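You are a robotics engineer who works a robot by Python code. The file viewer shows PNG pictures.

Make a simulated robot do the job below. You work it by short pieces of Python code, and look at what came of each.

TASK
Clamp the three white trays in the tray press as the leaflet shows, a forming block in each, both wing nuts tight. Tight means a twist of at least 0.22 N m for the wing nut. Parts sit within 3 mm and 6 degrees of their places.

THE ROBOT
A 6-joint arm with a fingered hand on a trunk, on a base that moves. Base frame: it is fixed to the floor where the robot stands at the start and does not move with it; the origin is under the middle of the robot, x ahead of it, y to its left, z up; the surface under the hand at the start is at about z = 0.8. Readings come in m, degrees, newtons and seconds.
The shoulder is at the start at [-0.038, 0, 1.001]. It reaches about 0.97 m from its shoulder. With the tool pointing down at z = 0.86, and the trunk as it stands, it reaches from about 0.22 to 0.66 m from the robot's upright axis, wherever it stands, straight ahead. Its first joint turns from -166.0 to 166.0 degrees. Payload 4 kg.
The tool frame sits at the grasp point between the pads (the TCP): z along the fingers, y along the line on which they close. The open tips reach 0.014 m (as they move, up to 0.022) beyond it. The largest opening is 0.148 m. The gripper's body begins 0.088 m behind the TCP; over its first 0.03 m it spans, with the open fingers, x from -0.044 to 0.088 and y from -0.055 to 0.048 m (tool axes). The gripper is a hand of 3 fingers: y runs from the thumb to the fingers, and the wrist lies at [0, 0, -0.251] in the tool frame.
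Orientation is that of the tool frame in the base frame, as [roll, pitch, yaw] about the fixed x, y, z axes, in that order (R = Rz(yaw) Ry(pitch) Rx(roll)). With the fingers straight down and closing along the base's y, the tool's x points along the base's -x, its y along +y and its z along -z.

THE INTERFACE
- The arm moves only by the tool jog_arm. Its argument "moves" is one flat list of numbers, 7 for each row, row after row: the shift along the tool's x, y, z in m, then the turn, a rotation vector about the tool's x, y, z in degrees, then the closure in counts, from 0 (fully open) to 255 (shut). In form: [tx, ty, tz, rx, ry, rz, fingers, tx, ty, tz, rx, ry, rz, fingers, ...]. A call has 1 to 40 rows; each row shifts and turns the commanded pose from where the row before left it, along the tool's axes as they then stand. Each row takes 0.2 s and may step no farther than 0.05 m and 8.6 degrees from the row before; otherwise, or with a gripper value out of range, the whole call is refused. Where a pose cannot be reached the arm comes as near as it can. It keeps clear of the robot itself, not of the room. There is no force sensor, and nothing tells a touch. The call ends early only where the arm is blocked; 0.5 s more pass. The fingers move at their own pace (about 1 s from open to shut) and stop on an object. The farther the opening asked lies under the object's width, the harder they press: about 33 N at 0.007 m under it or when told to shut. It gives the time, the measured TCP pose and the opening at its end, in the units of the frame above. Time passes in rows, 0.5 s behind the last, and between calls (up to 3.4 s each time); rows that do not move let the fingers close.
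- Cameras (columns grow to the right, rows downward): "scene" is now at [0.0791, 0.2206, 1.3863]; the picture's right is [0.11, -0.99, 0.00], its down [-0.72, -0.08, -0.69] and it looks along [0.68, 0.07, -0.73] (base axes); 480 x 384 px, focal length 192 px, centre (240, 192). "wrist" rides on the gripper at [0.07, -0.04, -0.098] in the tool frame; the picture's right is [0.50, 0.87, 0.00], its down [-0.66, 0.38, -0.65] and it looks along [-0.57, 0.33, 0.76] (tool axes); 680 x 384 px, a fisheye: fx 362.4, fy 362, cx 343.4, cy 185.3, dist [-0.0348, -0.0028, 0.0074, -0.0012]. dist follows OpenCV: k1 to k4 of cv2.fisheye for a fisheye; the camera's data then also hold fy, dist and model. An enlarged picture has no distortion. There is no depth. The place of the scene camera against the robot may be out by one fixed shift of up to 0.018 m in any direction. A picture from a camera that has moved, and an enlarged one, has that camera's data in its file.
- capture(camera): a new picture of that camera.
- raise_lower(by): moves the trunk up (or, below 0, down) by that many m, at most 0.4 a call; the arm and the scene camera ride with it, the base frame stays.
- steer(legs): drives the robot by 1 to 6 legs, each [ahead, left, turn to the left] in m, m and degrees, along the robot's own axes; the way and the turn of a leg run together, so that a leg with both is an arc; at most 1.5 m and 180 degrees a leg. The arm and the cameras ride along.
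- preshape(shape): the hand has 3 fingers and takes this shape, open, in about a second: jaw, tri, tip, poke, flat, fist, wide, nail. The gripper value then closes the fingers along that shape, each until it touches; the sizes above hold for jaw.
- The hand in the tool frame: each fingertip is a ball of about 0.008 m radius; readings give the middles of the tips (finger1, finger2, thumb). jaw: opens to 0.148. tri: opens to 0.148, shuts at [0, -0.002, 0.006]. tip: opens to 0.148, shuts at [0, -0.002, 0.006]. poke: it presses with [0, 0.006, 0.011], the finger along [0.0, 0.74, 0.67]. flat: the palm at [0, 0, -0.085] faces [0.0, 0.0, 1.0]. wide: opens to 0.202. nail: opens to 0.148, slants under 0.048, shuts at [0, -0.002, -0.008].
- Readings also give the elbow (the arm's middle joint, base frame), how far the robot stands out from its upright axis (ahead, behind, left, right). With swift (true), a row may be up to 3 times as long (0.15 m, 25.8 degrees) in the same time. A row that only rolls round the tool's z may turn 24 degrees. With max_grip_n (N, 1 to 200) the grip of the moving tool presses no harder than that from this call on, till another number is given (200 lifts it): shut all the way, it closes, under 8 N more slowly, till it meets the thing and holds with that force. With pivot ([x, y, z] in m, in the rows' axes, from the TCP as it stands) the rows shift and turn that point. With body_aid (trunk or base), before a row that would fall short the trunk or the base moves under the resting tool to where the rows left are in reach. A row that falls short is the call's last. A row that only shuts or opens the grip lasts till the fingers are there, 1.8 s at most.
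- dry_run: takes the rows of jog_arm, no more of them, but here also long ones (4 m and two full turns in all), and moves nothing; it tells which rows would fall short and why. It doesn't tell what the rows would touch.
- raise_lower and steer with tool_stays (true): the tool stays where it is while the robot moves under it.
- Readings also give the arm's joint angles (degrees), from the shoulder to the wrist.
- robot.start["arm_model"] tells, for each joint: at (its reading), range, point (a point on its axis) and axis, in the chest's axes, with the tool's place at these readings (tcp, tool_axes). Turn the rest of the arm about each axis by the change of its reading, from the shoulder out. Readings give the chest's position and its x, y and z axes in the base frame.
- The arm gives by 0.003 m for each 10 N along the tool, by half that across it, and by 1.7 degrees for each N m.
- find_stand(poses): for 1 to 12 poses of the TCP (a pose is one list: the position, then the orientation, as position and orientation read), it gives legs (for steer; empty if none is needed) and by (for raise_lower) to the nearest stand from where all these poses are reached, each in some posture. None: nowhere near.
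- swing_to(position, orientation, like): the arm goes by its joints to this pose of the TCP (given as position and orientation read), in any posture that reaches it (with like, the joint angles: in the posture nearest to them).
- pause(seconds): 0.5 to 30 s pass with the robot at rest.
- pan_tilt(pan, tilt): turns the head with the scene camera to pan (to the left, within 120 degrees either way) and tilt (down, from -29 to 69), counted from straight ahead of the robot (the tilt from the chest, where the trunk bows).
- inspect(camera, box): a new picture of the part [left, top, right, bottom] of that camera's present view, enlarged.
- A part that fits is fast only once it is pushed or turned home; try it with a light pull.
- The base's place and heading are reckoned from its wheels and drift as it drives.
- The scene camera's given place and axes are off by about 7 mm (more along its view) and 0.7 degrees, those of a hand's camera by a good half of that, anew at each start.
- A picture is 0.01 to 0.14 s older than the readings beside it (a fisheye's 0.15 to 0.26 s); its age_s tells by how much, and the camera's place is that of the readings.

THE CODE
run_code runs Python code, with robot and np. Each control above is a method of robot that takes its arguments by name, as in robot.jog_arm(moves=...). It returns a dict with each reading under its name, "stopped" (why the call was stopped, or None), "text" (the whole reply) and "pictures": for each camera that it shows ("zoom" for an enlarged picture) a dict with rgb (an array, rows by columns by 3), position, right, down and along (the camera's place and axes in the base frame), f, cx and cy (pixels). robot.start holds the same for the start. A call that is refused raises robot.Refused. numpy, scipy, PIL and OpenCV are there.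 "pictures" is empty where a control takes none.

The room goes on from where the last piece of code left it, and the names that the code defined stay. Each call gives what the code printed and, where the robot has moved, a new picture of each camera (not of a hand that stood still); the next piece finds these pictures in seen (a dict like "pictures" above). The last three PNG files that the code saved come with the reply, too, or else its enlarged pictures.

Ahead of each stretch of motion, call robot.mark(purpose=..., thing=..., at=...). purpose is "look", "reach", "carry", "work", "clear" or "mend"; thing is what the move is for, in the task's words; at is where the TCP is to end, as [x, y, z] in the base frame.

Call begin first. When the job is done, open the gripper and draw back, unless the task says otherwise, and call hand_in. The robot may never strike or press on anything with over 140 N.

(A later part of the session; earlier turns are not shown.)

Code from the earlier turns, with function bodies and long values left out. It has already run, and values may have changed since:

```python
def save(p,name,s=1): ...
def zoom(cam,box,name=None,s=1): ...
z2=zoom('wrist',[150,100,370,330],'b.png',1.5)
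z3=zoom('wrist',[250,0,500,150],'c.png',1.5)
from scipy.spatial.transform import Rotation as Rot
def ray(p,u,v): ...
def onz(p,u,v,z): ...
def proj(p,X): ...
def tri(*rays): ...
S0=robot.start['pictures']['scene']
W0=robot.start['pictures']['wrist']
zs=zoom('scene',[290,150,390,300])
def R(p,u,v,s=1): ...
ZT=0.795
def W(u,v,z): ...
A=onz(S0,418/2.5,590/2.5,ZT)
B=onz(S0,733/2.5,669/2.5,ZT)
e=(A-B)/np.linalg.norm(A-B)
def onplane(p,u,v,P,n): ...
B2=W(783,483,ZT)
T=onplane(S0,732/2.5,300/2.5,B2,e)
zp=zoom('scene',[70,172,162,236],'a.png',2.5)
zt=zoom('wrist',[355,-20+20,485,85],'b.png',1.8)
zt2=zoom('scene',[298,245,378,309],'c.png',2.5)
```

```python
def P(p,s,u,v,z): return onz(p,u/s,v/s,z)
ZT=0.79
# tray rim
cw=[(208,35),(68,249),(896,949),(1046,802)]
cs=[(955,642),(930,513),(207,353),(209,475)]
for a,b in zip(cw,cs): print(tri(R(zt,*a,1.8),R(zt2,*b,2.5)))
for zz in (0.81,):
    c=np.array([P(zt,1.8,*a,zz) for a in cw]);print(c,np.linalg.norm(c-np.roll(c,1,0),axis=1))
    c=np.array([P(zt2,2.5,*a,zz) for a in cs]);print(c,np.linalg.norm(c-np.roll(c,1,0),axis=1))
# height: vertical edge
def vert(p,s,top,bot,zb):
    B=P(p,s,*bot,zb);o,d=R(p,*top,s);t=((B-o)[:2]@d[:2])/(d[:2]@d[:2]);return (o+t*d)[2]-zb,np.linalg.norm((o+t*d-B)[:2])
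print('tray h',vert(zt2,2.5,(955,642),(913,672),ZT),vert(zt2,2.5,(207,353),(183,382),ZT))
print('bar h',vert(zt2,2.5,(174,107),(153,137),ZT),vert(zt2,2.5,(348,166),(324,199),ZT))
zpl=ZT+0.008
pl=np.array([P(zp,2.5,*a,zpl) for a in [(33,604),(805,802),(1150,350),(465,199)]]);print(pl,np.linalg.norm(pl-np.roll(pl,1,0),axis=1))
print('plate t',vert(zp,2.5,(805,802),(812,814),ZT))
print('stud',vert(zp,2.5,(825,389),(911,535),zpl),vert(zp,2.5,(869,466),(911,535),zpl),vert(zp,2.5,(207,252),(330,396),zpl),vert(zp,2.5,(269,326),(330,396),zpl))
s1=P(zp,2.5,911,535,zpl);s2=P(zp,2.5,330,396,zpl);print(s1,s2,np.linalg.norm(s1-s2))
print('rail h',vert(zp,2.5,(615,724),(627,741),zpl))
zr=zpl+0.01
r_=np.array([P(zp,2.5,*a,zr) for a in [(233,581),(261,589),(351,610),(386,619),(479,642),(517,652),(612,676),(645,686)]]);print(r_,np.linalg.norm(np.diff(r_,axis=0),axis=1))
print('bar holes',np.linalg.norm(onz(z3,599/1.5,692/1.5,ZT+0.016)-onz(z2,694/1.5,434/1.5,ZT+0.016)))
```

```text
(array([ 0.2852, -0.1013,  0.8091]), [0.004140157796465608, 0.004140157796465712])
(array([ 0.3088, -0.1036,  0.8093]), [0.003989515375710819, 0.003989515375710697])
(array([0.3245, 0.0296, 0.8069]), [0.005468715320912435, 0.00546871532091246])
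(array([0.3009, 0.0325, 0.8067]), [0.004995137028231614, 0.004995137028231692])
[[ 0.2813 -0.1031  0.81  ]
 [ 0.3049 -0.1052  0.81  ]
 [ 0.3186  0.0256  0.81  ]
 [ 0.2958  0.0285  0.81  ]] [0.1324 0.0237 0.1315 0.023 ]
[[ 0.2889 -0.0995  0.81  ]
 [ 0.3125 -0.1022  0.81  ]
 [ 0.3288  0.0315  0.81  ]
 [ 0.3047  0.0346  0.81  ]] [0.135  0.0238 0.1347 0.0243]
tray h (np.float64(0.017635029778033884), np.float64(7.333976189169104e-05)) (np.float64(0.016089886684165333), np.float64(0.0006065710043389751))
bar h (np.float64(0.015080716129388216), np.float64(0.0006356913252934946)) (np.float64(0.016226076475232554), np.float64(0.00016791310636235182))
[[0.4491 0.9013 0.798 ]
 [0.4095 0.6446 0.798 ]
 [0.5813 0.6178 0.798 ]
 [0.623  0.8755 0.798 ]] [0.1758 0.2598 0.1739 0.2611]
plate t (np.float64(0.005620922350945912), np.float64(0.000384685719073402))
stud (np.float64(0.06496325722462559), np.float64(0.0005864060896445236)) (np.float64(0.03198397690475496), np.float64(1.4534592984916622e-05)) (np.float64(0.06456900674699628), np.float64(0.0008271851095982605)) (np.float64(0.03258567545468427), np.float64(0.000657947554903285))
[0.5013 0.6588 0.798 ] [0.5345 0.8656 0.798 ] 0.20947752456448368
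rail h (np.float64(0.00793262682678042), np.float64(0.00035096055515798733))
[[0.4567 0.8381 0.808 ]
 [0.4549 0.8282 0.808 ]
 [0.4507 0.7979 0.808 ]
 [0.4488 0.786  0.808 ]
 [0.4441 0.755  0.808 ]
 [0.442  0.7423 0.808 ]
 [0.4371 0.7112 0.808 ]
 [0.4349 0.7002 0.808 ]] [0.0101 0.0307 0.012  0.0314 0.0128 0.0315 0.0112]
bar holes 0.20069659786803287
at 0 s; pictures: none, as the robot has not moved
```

```python
from scipy.spatial.transform import Slerp
def Rdown(psi,tilt=None):
    a=np.radians(psi);x=np.array([np.cos(a),np.sin(a),0]);z=np.array([0,0,-1.]);M=Rot.from_matrix(np.stack([x,np.cross(z,x),z],1))
    return M if tilt is None else Rot.from_rotvec(np.radians(tilt))*M
def pose(r): return np.array(r['position'],float),Rot.from_euler('xyz',r['orientation'],degrees=True)
class St: pass
st=St(); st.last=robot.start; st.p,st.R=pose(robot.start); st.g=0; LOG=[]
def sync(r=None):
    r=r or st.last; st.p,st.R=pose(r)
def show(r,keys=('clock','position','orientation','opening','fingertips','joint angles','robot x, y, heading','stopped')):
    print({k:r.get(k) for k in keys})
def plan(wps,v=0.035,w=7.5,p0=None,R0=None,g0=None,ease=True):
    """wps: list of (pos,Rot,closure[,v]); gives rows along the polyline, eased at both ends"""
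    p=st.p if p0 is None else p0; Rr=st.R if R0 is None else R0; g=st.g if g0 is None else g0
    P_=[np.array(p)];Q=[Rr];G=[g];T=[0]
    for wp in wps:
        pp=np.array(wp[0],float) if wp[0] is not None else P_[-1];RR=wp[1] if wp[1] is not None else Q[-1];gg=wp[2] if wp[2] is not None else G[-1]
        vv=wp[3] if len(wp)>3 else v
        T.append(T[-1]+max(np.linalg.norm(pp-P_[-1])/vv,np.degrees((Q[-1].inv()*RR).magnitude())/w,1e-3))
        P_.append(pp);Q.append(RR);G.append(gg)
    T=np.array(T);P_=np.array(P_);tot=T[-1]
    if ease and tot>1.5:
        n=int(np.ceil(tot+1.0)); wts=np.ones(n); wts[0]=wts[-1]=0.5
    else:
        n=max(1,int(np.ceil(tot-1e-6))); wts=np.ones(n)
    ts=np.cumsum(wts)/wts.sum()*tot; ts[-1]=tot
    sl=Slerp(T,Rot.concatenate(Q))
    rows=[];pp=P_[0];RR=Q[0]
    for t in ts:
        pn=np.array([np.interp(t,T,P_[:,i]) for i in range(3)]);Rn=sl(min(t,tot))
        rows.append([*RR.inv().apply(pn-pp),*np.degrees((RR.inv()*Rn).as_rotvec()),float(np.round(np.interp(t,T,G)))])
        pp,RR=pn,Rn
    return rows,(pp,RR,G[-1])
def flat(rows): return [float(x) for r in rows for x in r]
def run(rows,end,quiet=False,**kw):
    r=robot.jog_arm(moves=flat(rows),**kw); st.last=r; st.p,st.R,st.g=end; LOG.append(r)
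    p,Rm=pose(r)
    if not quiet: show(r)
    print('  err mm',np.round((p-st.p)*1000,1),'deg',np.round(np.degrees((Rm*st.R.inv()).as_rotvec()),2), r['stopped'] or '')
    return r
def go(wps,v=0.035,w=7.5,ease=True,**kw):
    rows,end=plan(wps,v,w,ease=ease); return run(rows,end,**kw)
def dry(wps,**kw):
    rows,end=plan(wps,**kw); r=robot.dry_run(moves=flat(rows)); print(len(rows),r['text'])
def cl(op): return 255*(1-op/0.148)
dry([([0.305,-0.037,0.885],Rdown(83.5),cl(0.075)),([0.305,-0.037,0.81],None,None)])
```

```text
17 every row is in reach
fingertips at the last pose, as now bent (base frame): [[0.353, 0.028, 0.804], [0.337, -0.113, 0.804], [0.223, -0.029, 0.804]]
at 0 s; pictures: scene, wrist
```

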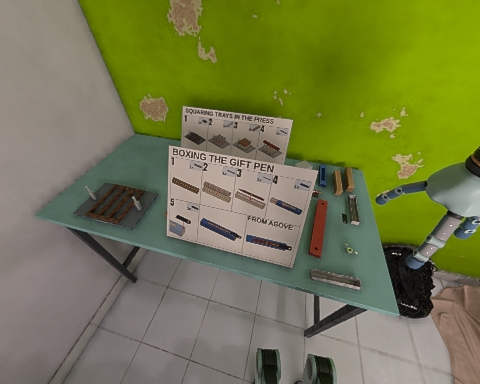

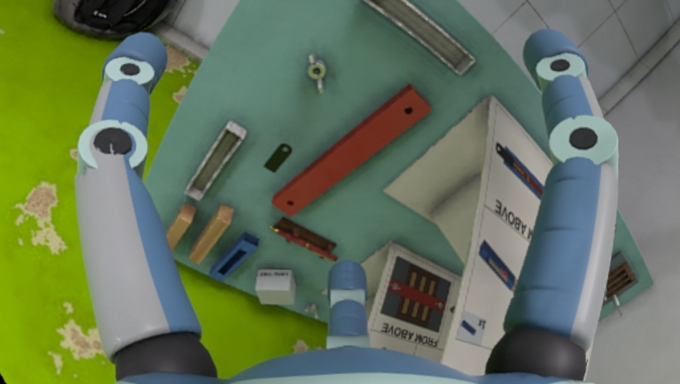

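```python
def zat(cam,X,size,base=None,name=None,s=1):
    """enlarged picture centred on base-frame point X"""
    base=base or robot.capture(camera=cam)['pictures'][cam]
    u,v=proj(base,X)[0]; H,Wd=base['rgb'].shape[:2]
    w=size;h=size*(0.8 if cam=='scene' else 1)
    l=int(np.clip(u-w/2,0,Wd-w));t=int(np.clip(v-h/2,0,H-h))
    return zoom(cam,[l,t,l+w,t+h],name,s)
V0={}
for n,X in dict(tray2=[0.56,-0.165,0.8],blocks=[0.73,-0.17,0.81],barN=[0.39,0.0,0.8],barF=[0.59,-0.05,0.8],nut1=[0.4,-0.1,0.8],nut2=[0.82,0.1,0.8]).items():
    V0['w_'+n]=zat('wrist',X,114,W0)
    if n!='nut2': V0['s_'+n]=zat('scene',X,80,S0)
robot.mark(purpose='reach',thing='white tray',at=[0.305,-0.037,0.875])
r=go([([0.305,-0.037,0.875],Rdown(83.5),cl(0.075))])
```

```text
{'clock': 3.3, 'position': [0.3044, -0.0391, 0.8748], 'orientation': [179.9, 0.3, 83.4], 'opening': 0.066, 'fingertips': [[0.0303, 0.0165, 0.0037], [-0.029, 0.017, 0.0045], [0.0001, -0.0434, 0.0039]], 'joint angles': [6.9, -2.8, 0.0, 131.5, 1.8, 40.0, -1.5], 'robot x, y, heading': [0.0006, -0.0007, -0.3], 'stopped': None}
  err mm [-0.6 -2.1 -0.2] deg [-0.31 -0.07 -0.1 ]
at 3 s; pictures: scene, wrist, 028_zoom.png, 029_zoom.png, 030_zoom.png
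```

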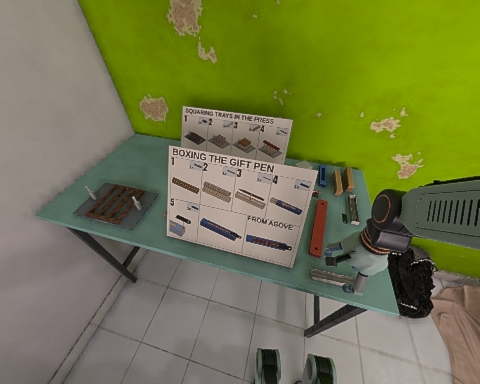

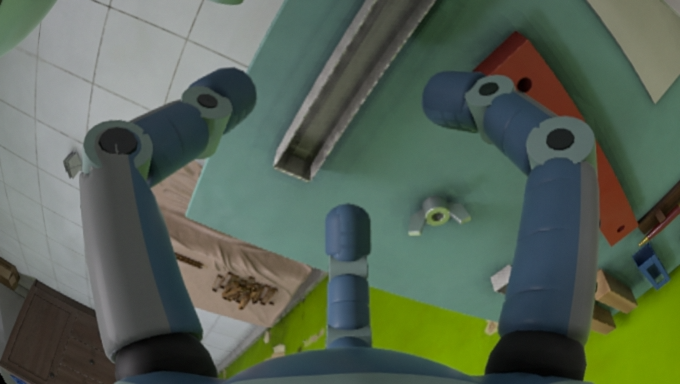

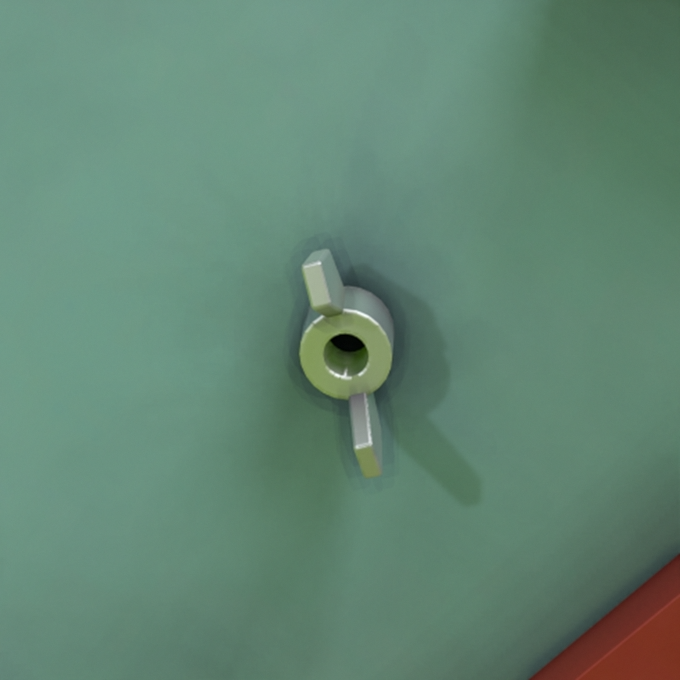

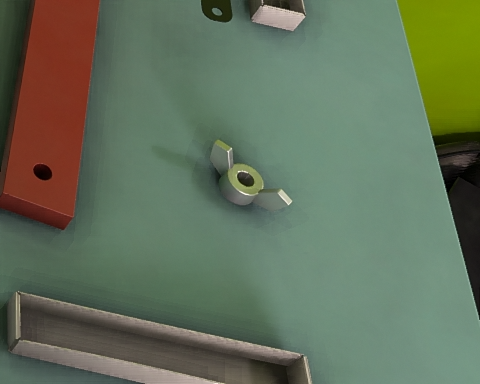

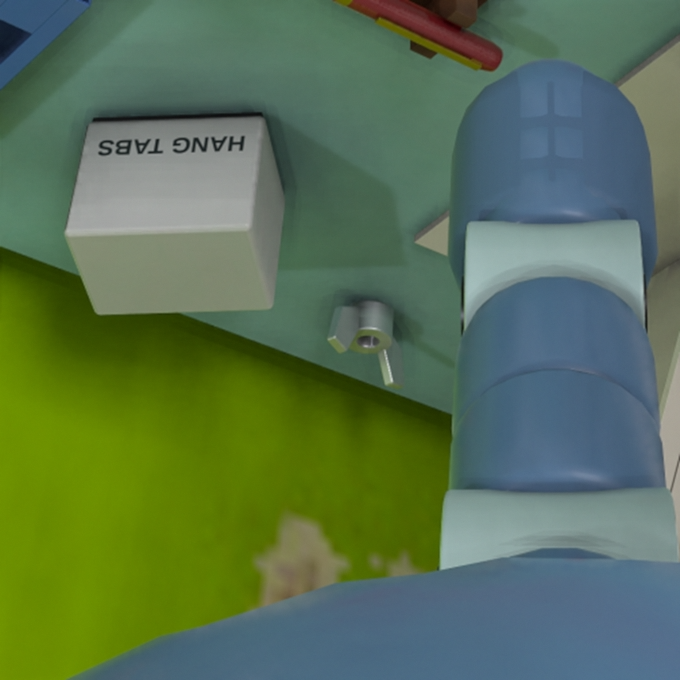

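```python
def now():
    r=robot.capture(camera='wrist'); return r
r=now(); show(r); print(r['text'])
W1=r['pictures']['wrist']; S1=robot.capture(camera='scene')['pictures']['scene']
V1={}
V1['w_trayA']=zat('wrist',[0.296,-0.10,0.8],130,W1,'a.png',1.5)
V1['w_nut1']=zat('wrist',[0.4,-0.1,0.8],114,W1,'b.png',1.5)
V1['s_hand']=zat('scene',[0.305,-0.037,0.89],110,S1,'c.png',2.5)
```

```text
{'clock': None, 'position': None, 'orientation': None, 'opening': None, 'fingertips': None, 'joint angles': None, 'robot x, y, heading': None, 'stopped': None}
taken
at 4 s; pictures: a.png, b.png, c.png
```

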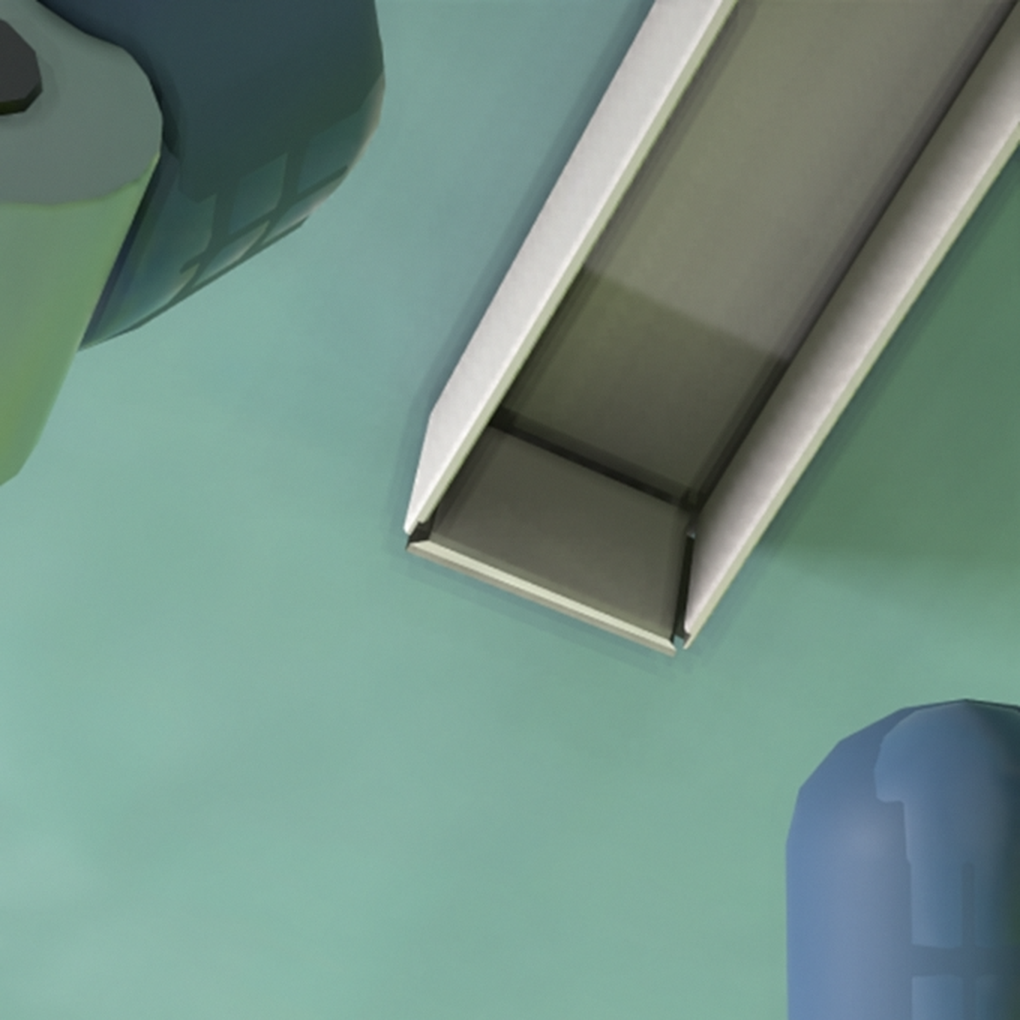

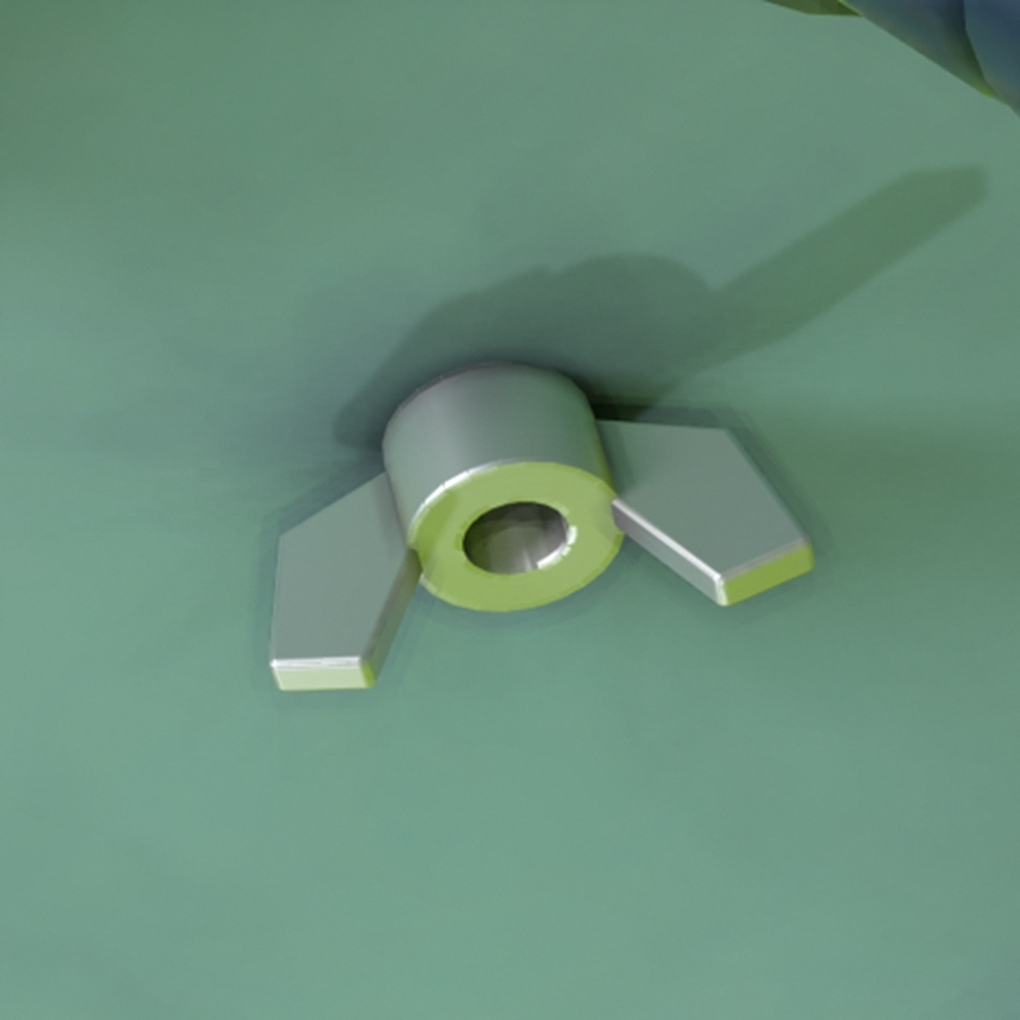

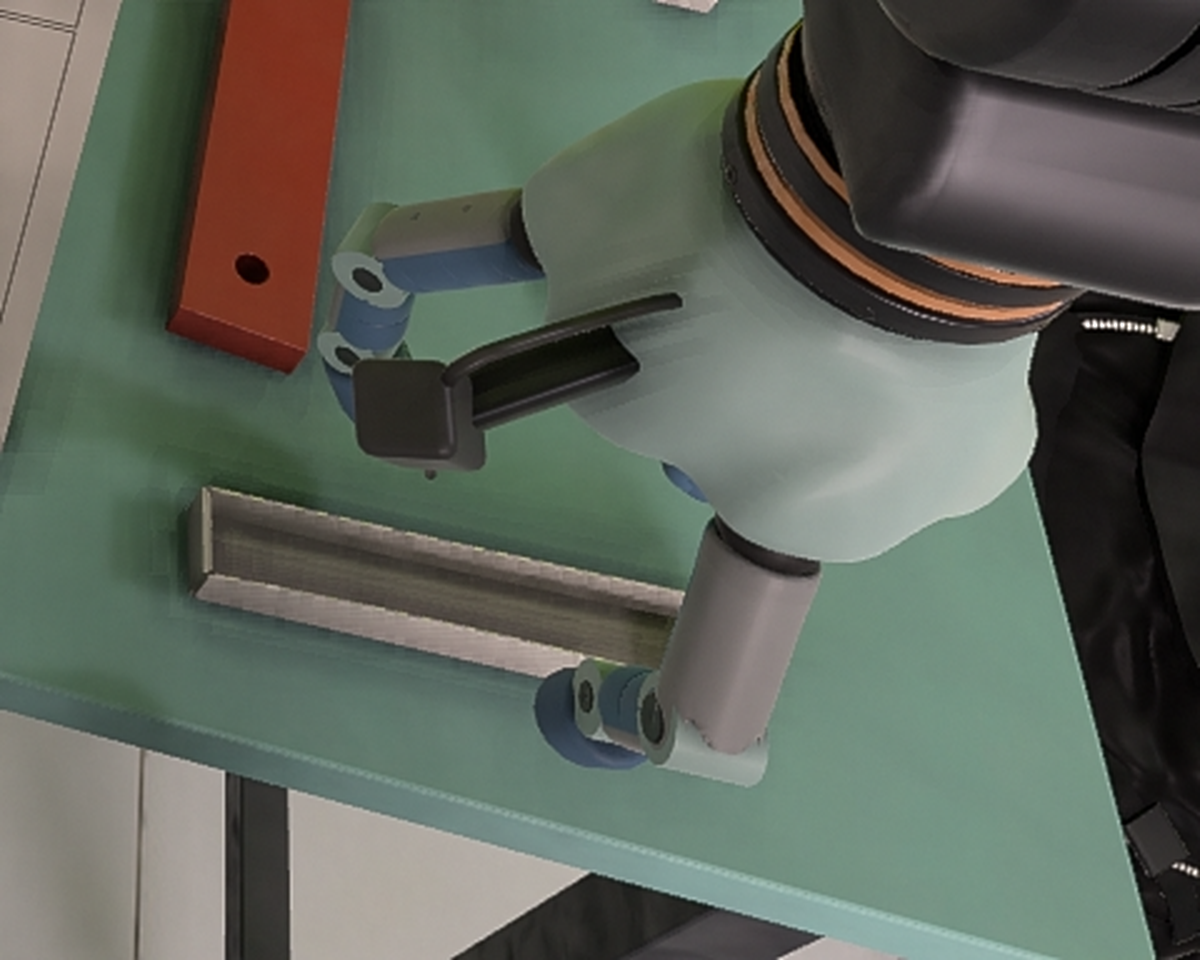

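```python
r=robot.pause(seconds=0.5); show(r); st.last=r
def camR(p): return np.stack([p['right'],p['down'],p['along']],1)
def cam_in_tool(pic,r):
    p,Rm=pose(r); return Rm.inv().apply(pic['position']-p), Rm.as_matrix().T@camR(pic)
print(cam_in_tool(W0,robot.start)); print(cam_in_tool(W1,r)); print(cam_in_tool(LOG[0]['pictures']['wrist'],LOG[0]) if LOG[0]['pictures'] else None)
print(tri(R(zt,208,35,1.8),R(V1['w_trayA'],409,540,1.5)))
print(tri(R(zt,68,249,1.8),R(V1['w_trayA'],680,648,1.5)))
print(tri(R(V0['w_nut1'],346,355),R(V1['w_nut1'],516,537,1.5)))
V1['w_bar']=zat('wrist',[0.39,0.0,0.8],114,W1,'a.png',1.5)
save(V0['w_barN'],'b.png',1.5)
save(W1,'c.png',2)
```

```text
{'clock': 4.1, 'position': [0.3044, -0.0392, 0.875], 'orientation': [179.9, 0.3, 83.5], 'opening': 0.0752, 'fingertips': [[0.0387, 0.0228, 0.0059], [-0.0386, 0.0231, 0.0061], [0.0001, -0.0446, 0.0062]], 'joint angles': [6.9, -2.8, 0.0, 131.5, 1.9, 40.0, -1.7], 'robot x, y, heading': [0.0006, -0.0007, -0.3], 'stopped': None}
(array([ 0.0705, -0.0404, -0.0975]), array([[ 0.5004, -0.6557, -0.5654],
       [ 0.8658,  0.3792,  0.3264],
       [ 0.0003, -0.6528,  0.7576]]))
(array([ 0.0712, -0.0409, -0.0985]), array([[ 0.4991, -0.6568, -0.5653],
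       [ 0.8666,  0.3765,  0.3276],
       [-0.0024, -0.6533,  0.757 ]]))
None
(array([ 0.2841, -0.1021,  0.8041]), [0.0023592450368581505, 0.0023592450368581847])
(array([ 0.308 , -0.1041,  0.8043]), [0.002220373291695221, 0.0022203732916952503])
(array([ 0.4011, -0.102 ,  0.8011]), [0.0028448824159543135, 0.0028448824159541934])
at 4 s; pictures: scene, wrist, a.png, b.png, c.png
```

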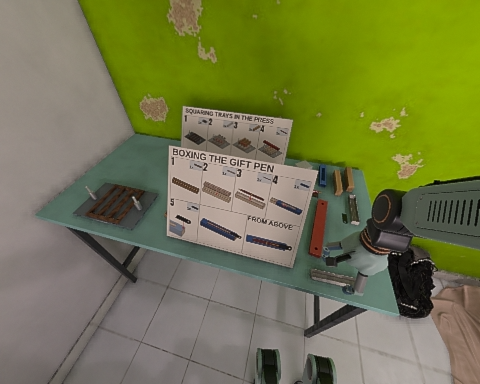

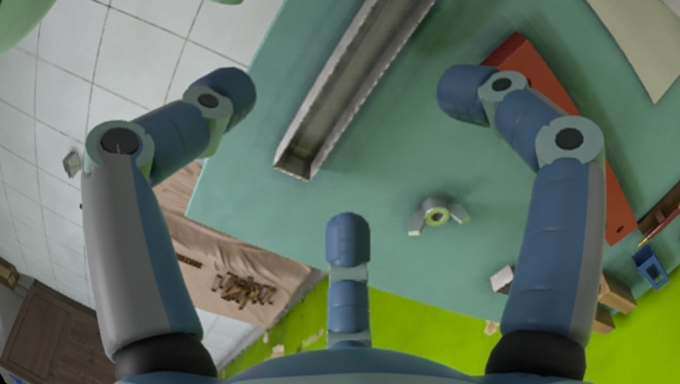

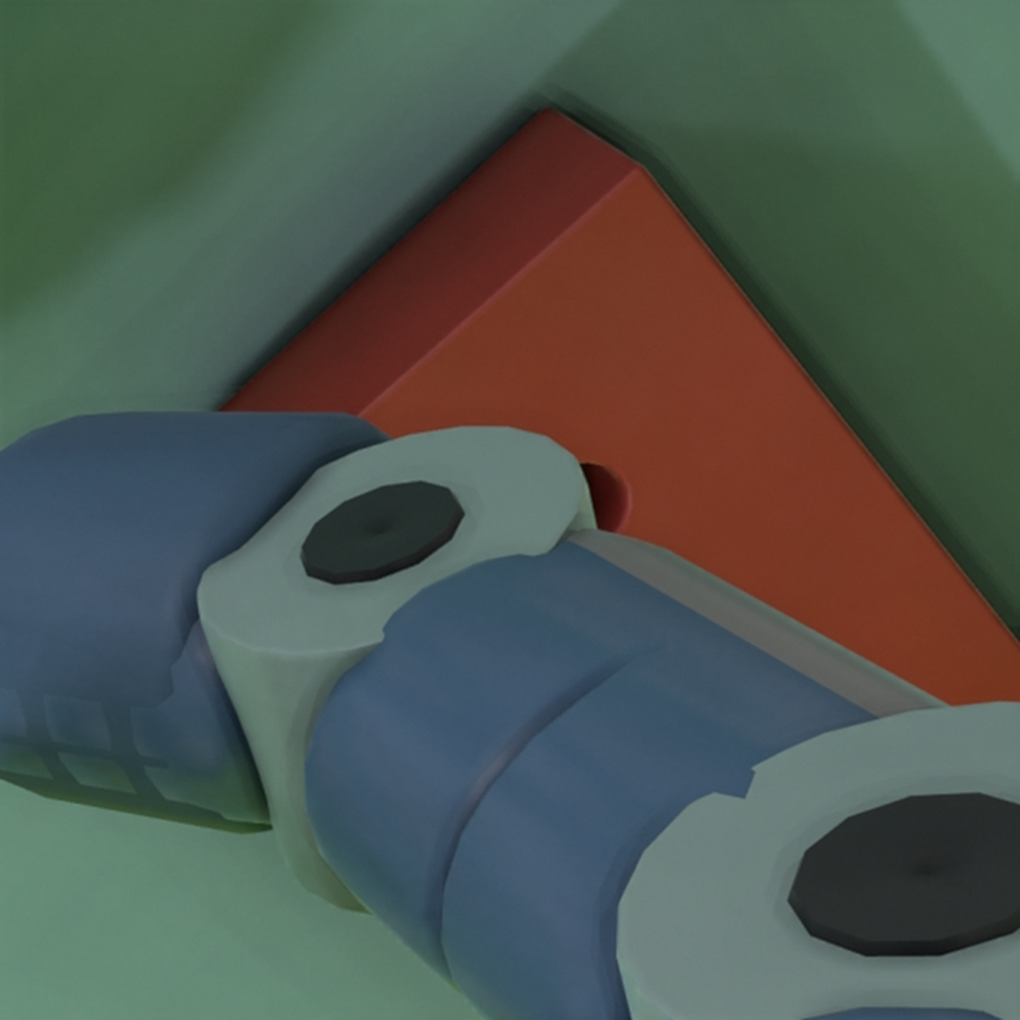

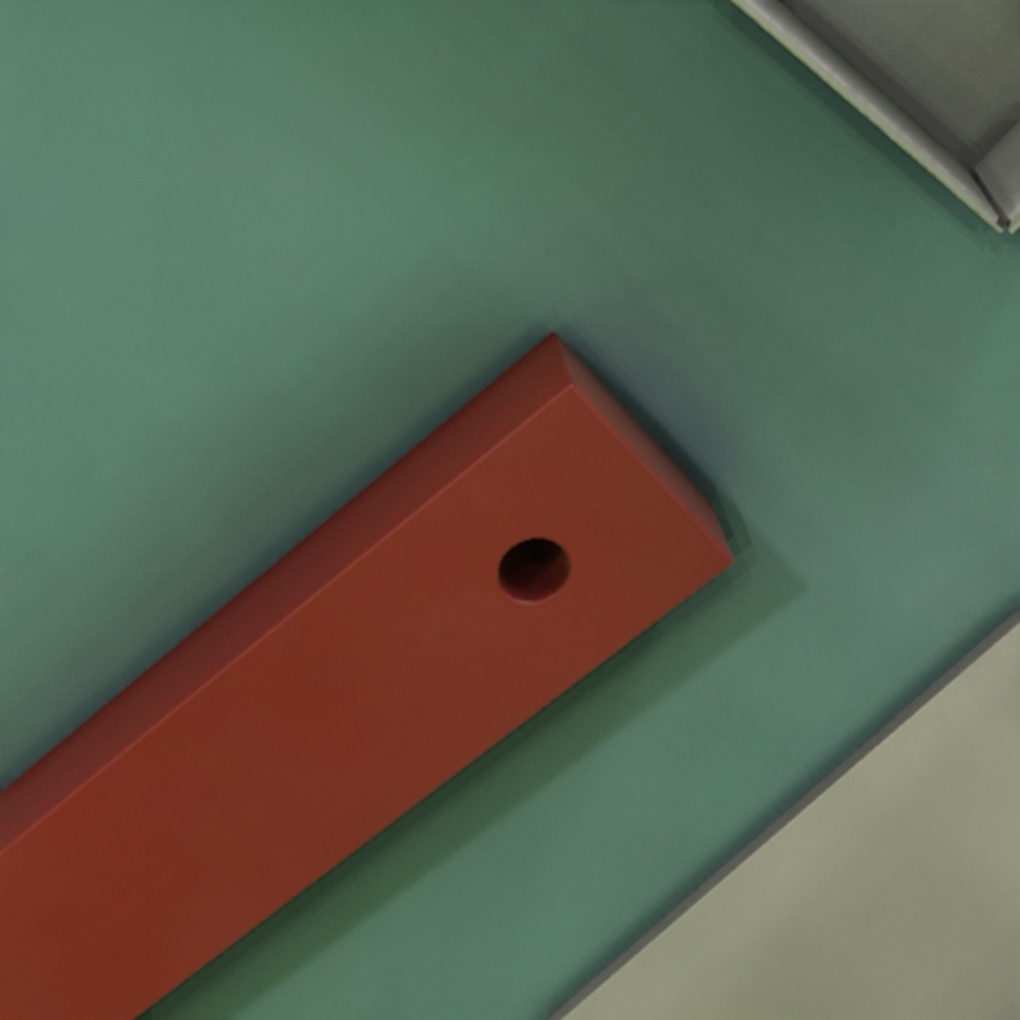

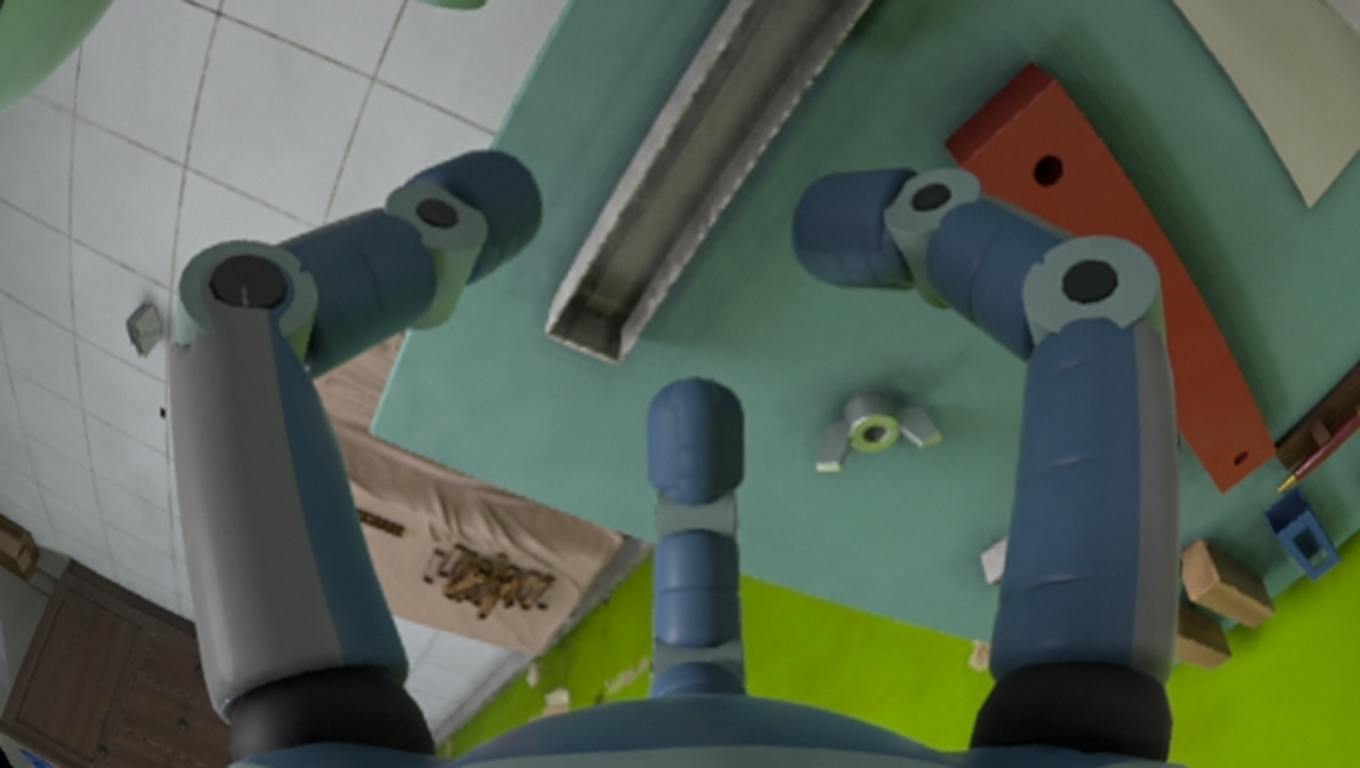

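```python
W1=robot.capture(camera='wrist')['pictures']['wrist']
V1['w_far']=zoom('wrist',[590,200,680,330],'a.png',1.5)
V1['w_foot']=zoom('wrist',[580,20,680,134],'b.png',1.5)
save(V0['w_barF'],'c.png',1.5)
print(W1['position'],V1['w_bar']['position'],V1['w_nut1']['position'])
```

```text
[0.2717 0.0366 0.9732] [0.2717 0.0366 0.9732] [0.2717 0.0367 0.9731]
at 4 s; pictures: a.png, b.png, c.png
```

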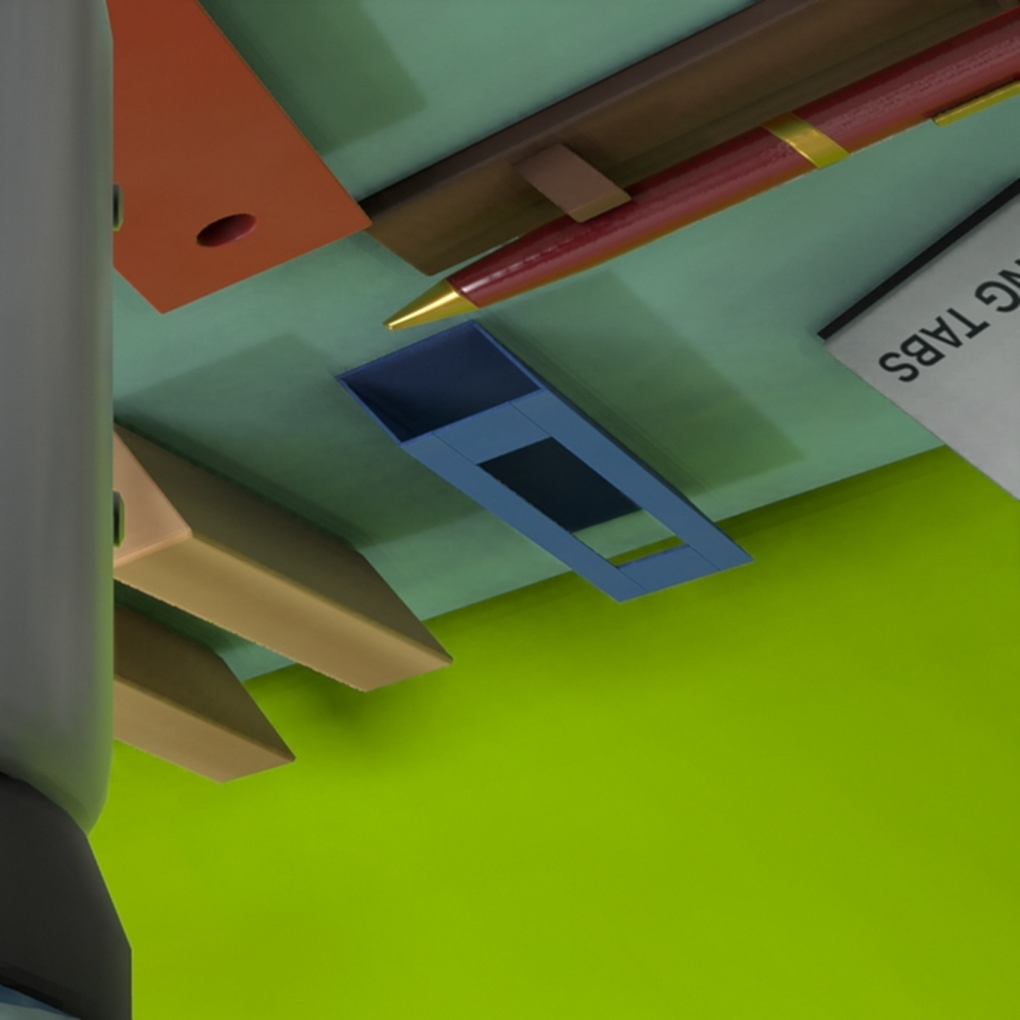

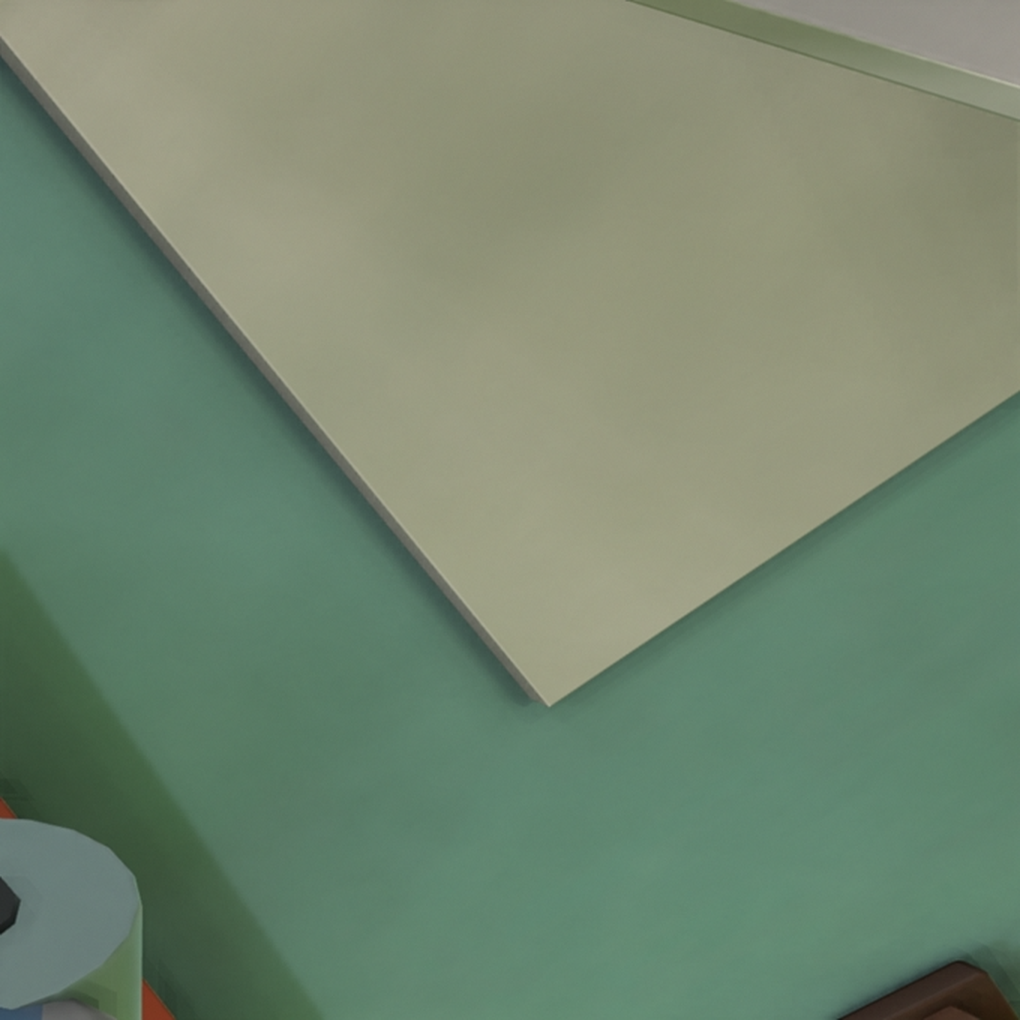

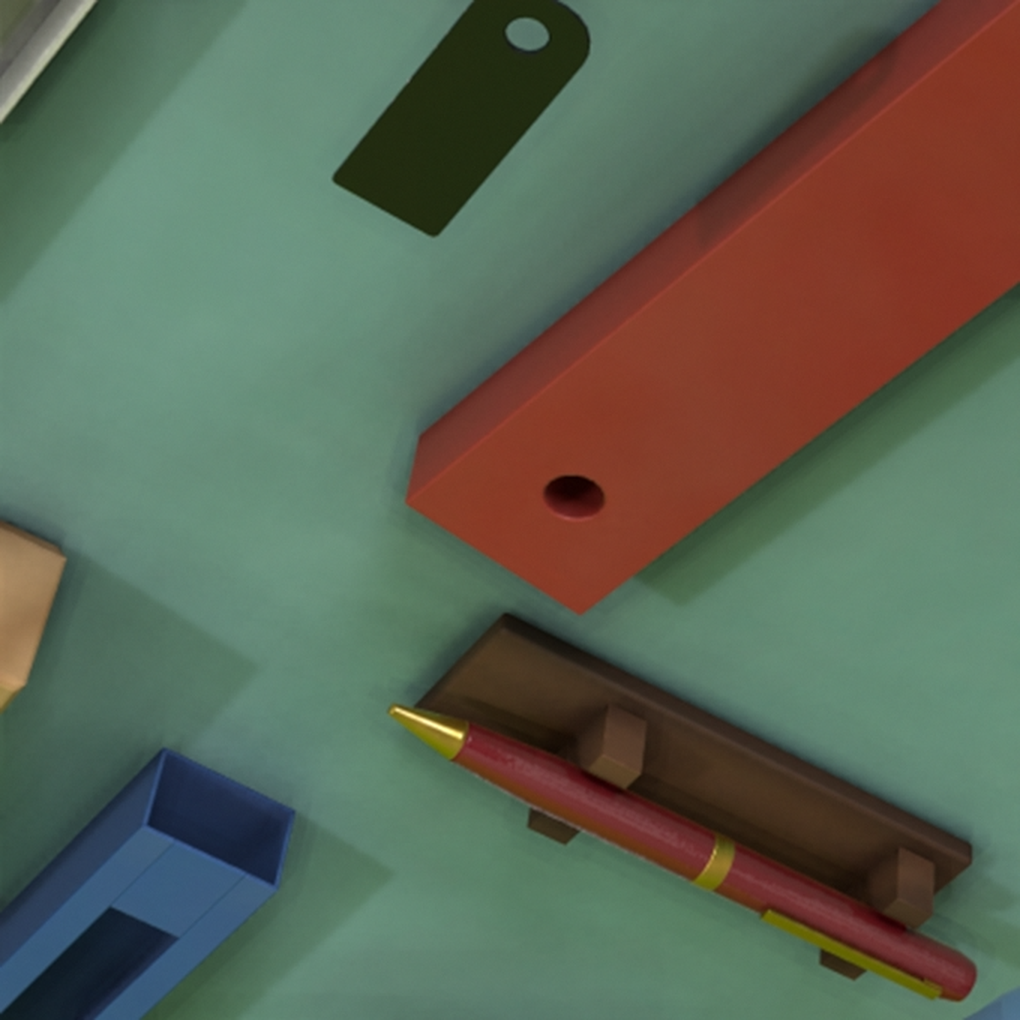

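```python
V1['f_th']=zoom('wrist',[170,40,284,154],'a.png',1.2)
V1['f_1']=zoom('wrist',[415,40,529,154],'b.png',1.2)
V1['f_2']=zoom('wrist',[290,190,404,304],'c.png',1.2)
pp,Rr=pose(st.last)
for k,i in (('f_1',0),('f_2',1),('f_th',2)):
    print(k,proj(V1[k],pp+Rr.apply(st.last['fingertips'][i]))*1.2, V1[k]['f'])
```

```text
f_1 [[250.836  584.9753]] 1656.2
f_2 [[387.2369 387.458 ]] 2045.7
f_th [[480.1321 578.6699]] 1715.9
at 4 s; pictures: a.png, b.png, c.png
```

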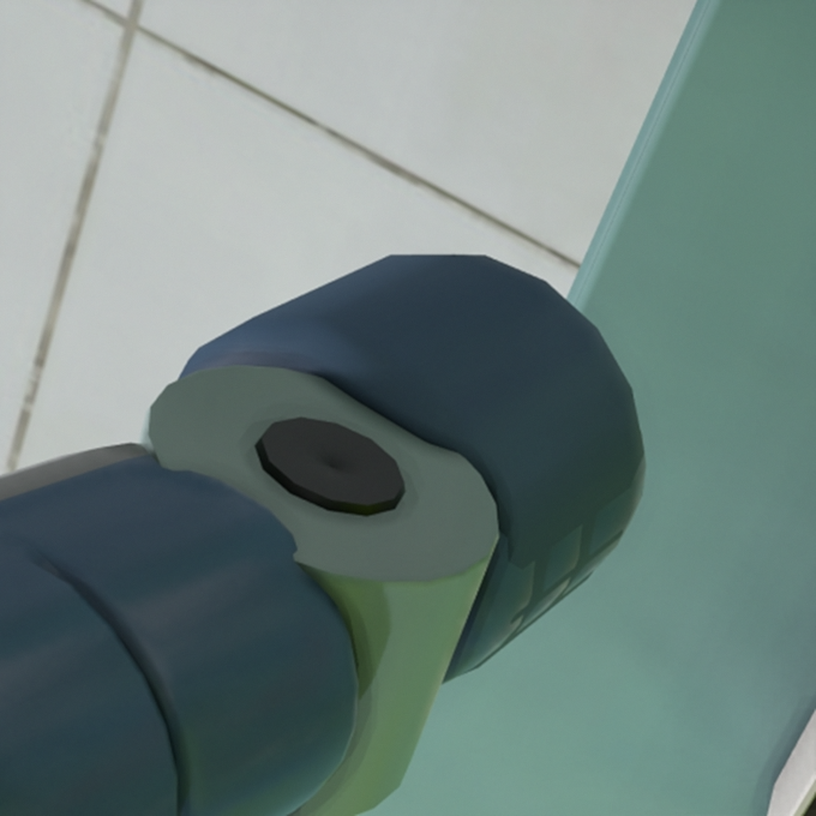

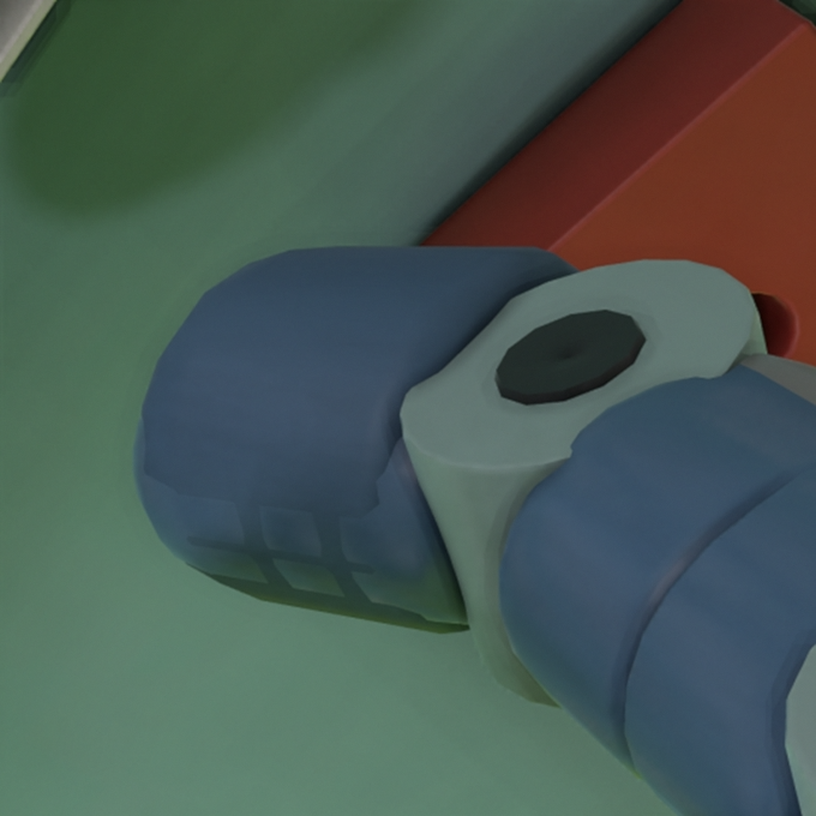

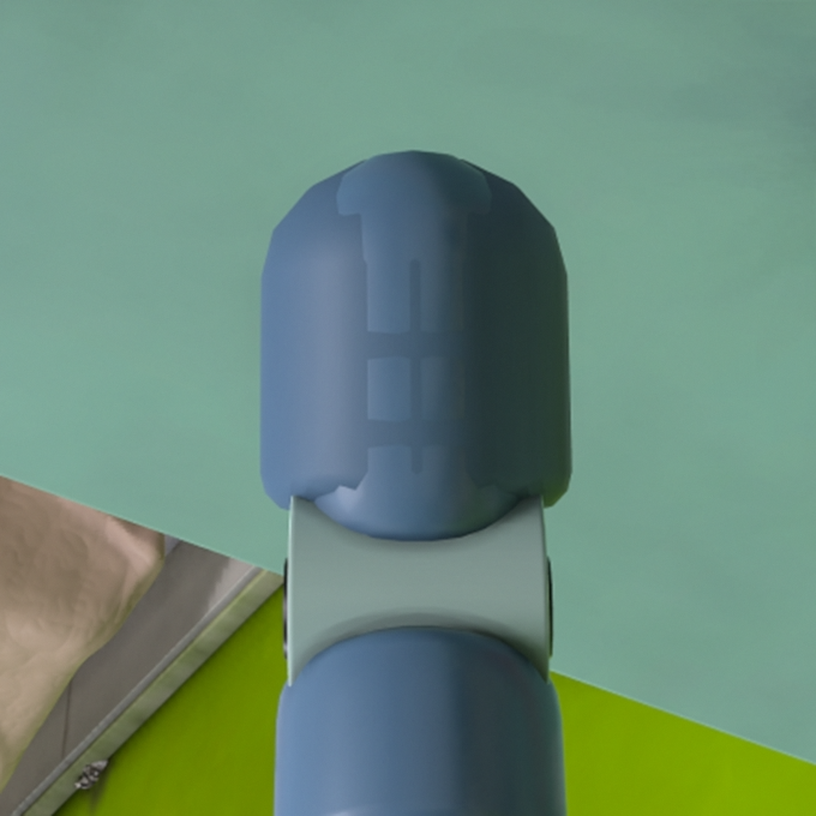

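```python
from scipy.optimize import least_squares
def corr(p,c):
    """c: shift (3, camera axes, m) and turn (3, camera axes, rad)"""
    Rc=camR(p); U,_,Vt=np.linalg.svd(Rc); Rc=U@Vt; q=dict(p); q['position']=np.array(p['position'])+Rc@c[:3]
    Rn=Rc@Rot.from_rotvec(c[3:6]).as_matrix(); q['right'],q['down'],q['along']=Rn.T; return q
OBS=[]  # (point, view id, picture, u, v, sigma px)
def ob(n,vid,p,u,v,s=1,sig=1.0): OBS.append((n,vid,p,u/s-0.5*(1-1/s)*0,v/s,sig))
ob('t1a','w0',zt,208,35,1.8,3);ob('t1a','w1',V1['w_trayA'],409,540,1.5,3);ob('t1a','s0',zt2,955,642,2.5)
ob('t1b','w0',zt,68,249,1.8,3);ob('t1b','w1',V1['w_trayA'],680,648,1.5,3);ob('t1b','s0',zt2,930,513,2.5)
ob('t1c','w0',zt,896,949,1.8,3);ob('t1c','s0',zt2,207,353,2.5)
ob('t1d','w0',zt,1046,802,1.8,3);ob('t1d','s0',zt2,209,475,2.5,1.5)
ob('nut','w0',V0['w_nut1'],346,355);ob('nut','w1',V1['w_nut1'],516,537,1.5,2);ob('nut','s0',zt2,779,73,2.5)
ob('barc','w0',V0['w_barN'],572,386,1.5,1.5);ob('barc','w1',V1['w_bar'],640,167,1.5,1.5);ob('barc','s0',zt2,174,107,2.5)
ob('barcb','w0',V0['w_barN'],555,334,1.5,1.5);ob('barcb','w1',V1['w_bar'],551,108,1.5,2);ob('barcb','s0',zt2,153,137,2.5)
ob('barhN','w0',V0['w_barN'],534,571,1.5);ob('barhN','s0',zt2,271,54,2.5,0.7)
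ob('barhF','w0',V0['w_barF'],574,497,1.5);ob('barhF','w1',V1['w_far'],226,230,1.5);ob('barhF','s0',zs,195,138,1,1)
ob('barf1','w0',V0['w_barF'],407,501,1.5);ob('barf1','w1',V1['w_far'],163,314,1.5)
ob('barf2','w0',V0['w_barF'],581,614,1.5);ob('barf2','w1',V1['w_far'],372,224,1.5)
ob('pen','w0',V0['w_barF'],391,710,1.5);ob('pen','w1',V1['w_far'],387,327,1.5)
ob('sl1','w0',V0['w_barF'],165,749,1.5);ob('sl1','w1',V1['w_far'],336,377,1.5)
ob('sl2','w0',V0['w_barF'],277,890,1.5);ob('sl2','w1',V1['w_far'],542,388,1.5)
ob('sl3','w0',z2,409,757,1.5);ob('sl3','w1',V1['w_far'],753,561,1.5)
ob('blk','w0',z2,311,688,1.5);ob('blk','w1',V1['w_far'],453,660,1.5)
ob('foot','w0',z3,505,978,1.5);ob('foot','w1',V1['w_foot'],549,707,1.5)
def BA(OBS,extra=None,x0=None):
    names=sorted({o[0] for o in OBS});views=sorted({o[1] for o in OBS})
    X0=np.array([tri(*[ray(o[2],o[3],o[4]) for o in OBS if o[0]==n])[0] for n in names])
    nv=len(views)
    def unpack(x): return x[:6],x[6:12],dict(zip(views,x[12:12+6*nv].reshape(-1,6))),dict(zip(names,x[12+6*nv:].reshape(-1,3)))
    def f(x):
        cw,cs,dv,X=unpack(x);res=[]
        for n,vid,p,u,v,sg in OBS:
            q=corr(p,(cw if vid[0]=='w' else cs)+dv[vid]);res+=list((proj(q,X[n])[0]-[u,v])/sg)
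        res+=list(cw/np.r_[[0.004]*3,[0.006]*3])+list(cs/np.r_[[0.01]*3,[0.01]*3])
        for k in views: res+=list(dv[k]/np.r_[[0.0005]*3,[0.0015]*3])
        if extra: res+=list(extra(cw,cs,dv,X))
        return np.array(res)
    s=least_squares(f,np.r_[np.zeros(12+6*nv),X0.ravel()],x_scale=1e-3)
    cov=np.linalg.inv(s.jac.T@s.jac);sd=np.sqrt(np.diag(cov))
    cw,cs,dv,X=unpack(s.x)
    print('cost',2*s.cost,'n',len(s.fun)-len(s.x));print('cw mm',cw[:3]*1e3,'deg',np.degrees(cw[3:]),'sd',sd[:3]*1e3,np.degrees(sd[3:6]));print('cs mm',cs[:3]*1e3,'deg',np.degrees(cs[3:]))
    return cw,cs,dv,X,s
def level(cw,cs,dv,X):
    return [(X[a][2]-X[b][2])/0.0003 for a,b in [('barc','barhF'),('barc','barf1'),('barc','barf2'),('barc','barhN'),('t1a','t1b'),('t1a','t1c'),('t1a','t1d'),('barcb','sl1')]]
cw,cs,dv,X,s=BA(OBS,level)
for n in X: print(n,X[n])
print(np.round(s.fun[:2*len(OBS)],1))
for k,i in (('f_1',0),('f_2',1),('f_th',2)):
    print(k,proj(corr(V1[k],cw),pp+Rr.apply(st.last['fingertips'][i]))*1.2)
```

```text
cost 6409.496008909598 n 37
cw mm [ 1.2261 19.3684 12.7214] deg [0.814  0.5616 0.3611] sd [0.8191 2.6066 2.875 ] [0.134  0.2137 0.2341]
cs mm [  5.9316 -24.9188  49.3081] deg [-3.6204  0.9331 -1.5766]
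barc [0.3813 0.0161 0.8165]
barcb [0.3855 0.0163 0.7903]
barf1 [ 0.5939 -0.067   0.8168]
barf2 [ 0.6039 -0.0348  0.8165]
barhF [ 0.5805 -0.0461  0.817 ]
barhN [0.3974 0.0108 0.8206]
blk [ 0.7808 -0.1228  0.8237]
foot [0.5111 0.0479 0.806 ]
nut [ 0.3997 -0.0943  0.8284]
pen [ 0.6399 -0.0521  0.8156]
sl1 [ 0.6953 -0.0764  0.7917]
sl2 [ 0.6944 -0.0518  0.8136]
sl3 [ 0.8313 -0.0719  0.8108]
t1a [ 0.2954 -0.0922  0.8389]
t1b [ 0.3156 -0.0935  0.8391]
t1c [0.3294 0.0295 0.8385]
t1d [0.3089 0.0319 0.8387]
[ -5.3   2.5  -3.5  -3.1  -0.7  -1.8  -1.3   0.8  -0.3  -0.4  -0.4   0.7   3.9  -2.2   1.9  -3.5   2.1  -2.5   0.9  -4.    0.1  -8.4  12.3   1.8
   3.2   3.9  23.   30.8  -8.3   5.7  15.8   7.2   6.8  26.5 -13.8  -0.4   6.4   7.2  -7.9 -11.3 -19.3  -6.1  -5.  -10.1   8.7  -1.5   1.6  -4.1
  -2.8  -5.2   5.2  -0.8  -3.7  -7.9   6.7   0.6  -1.6  -3.4   3.    0.2  -2.    4.6  -3.8  -8.7   0.7   1.4  -1.2  -0.1   5.6   9.6  -3.6  -0.1
   4.9   9.9  -4.4  -0.3  -7.4 -14.2   4.    0.2]
f_1 [[275.4507 204.8482]]
f_2 [[344.4935 140.2868]]
f_th [[350.7228 187.7354]]
at 4 s; pictures: none, as the robot has not moved
```

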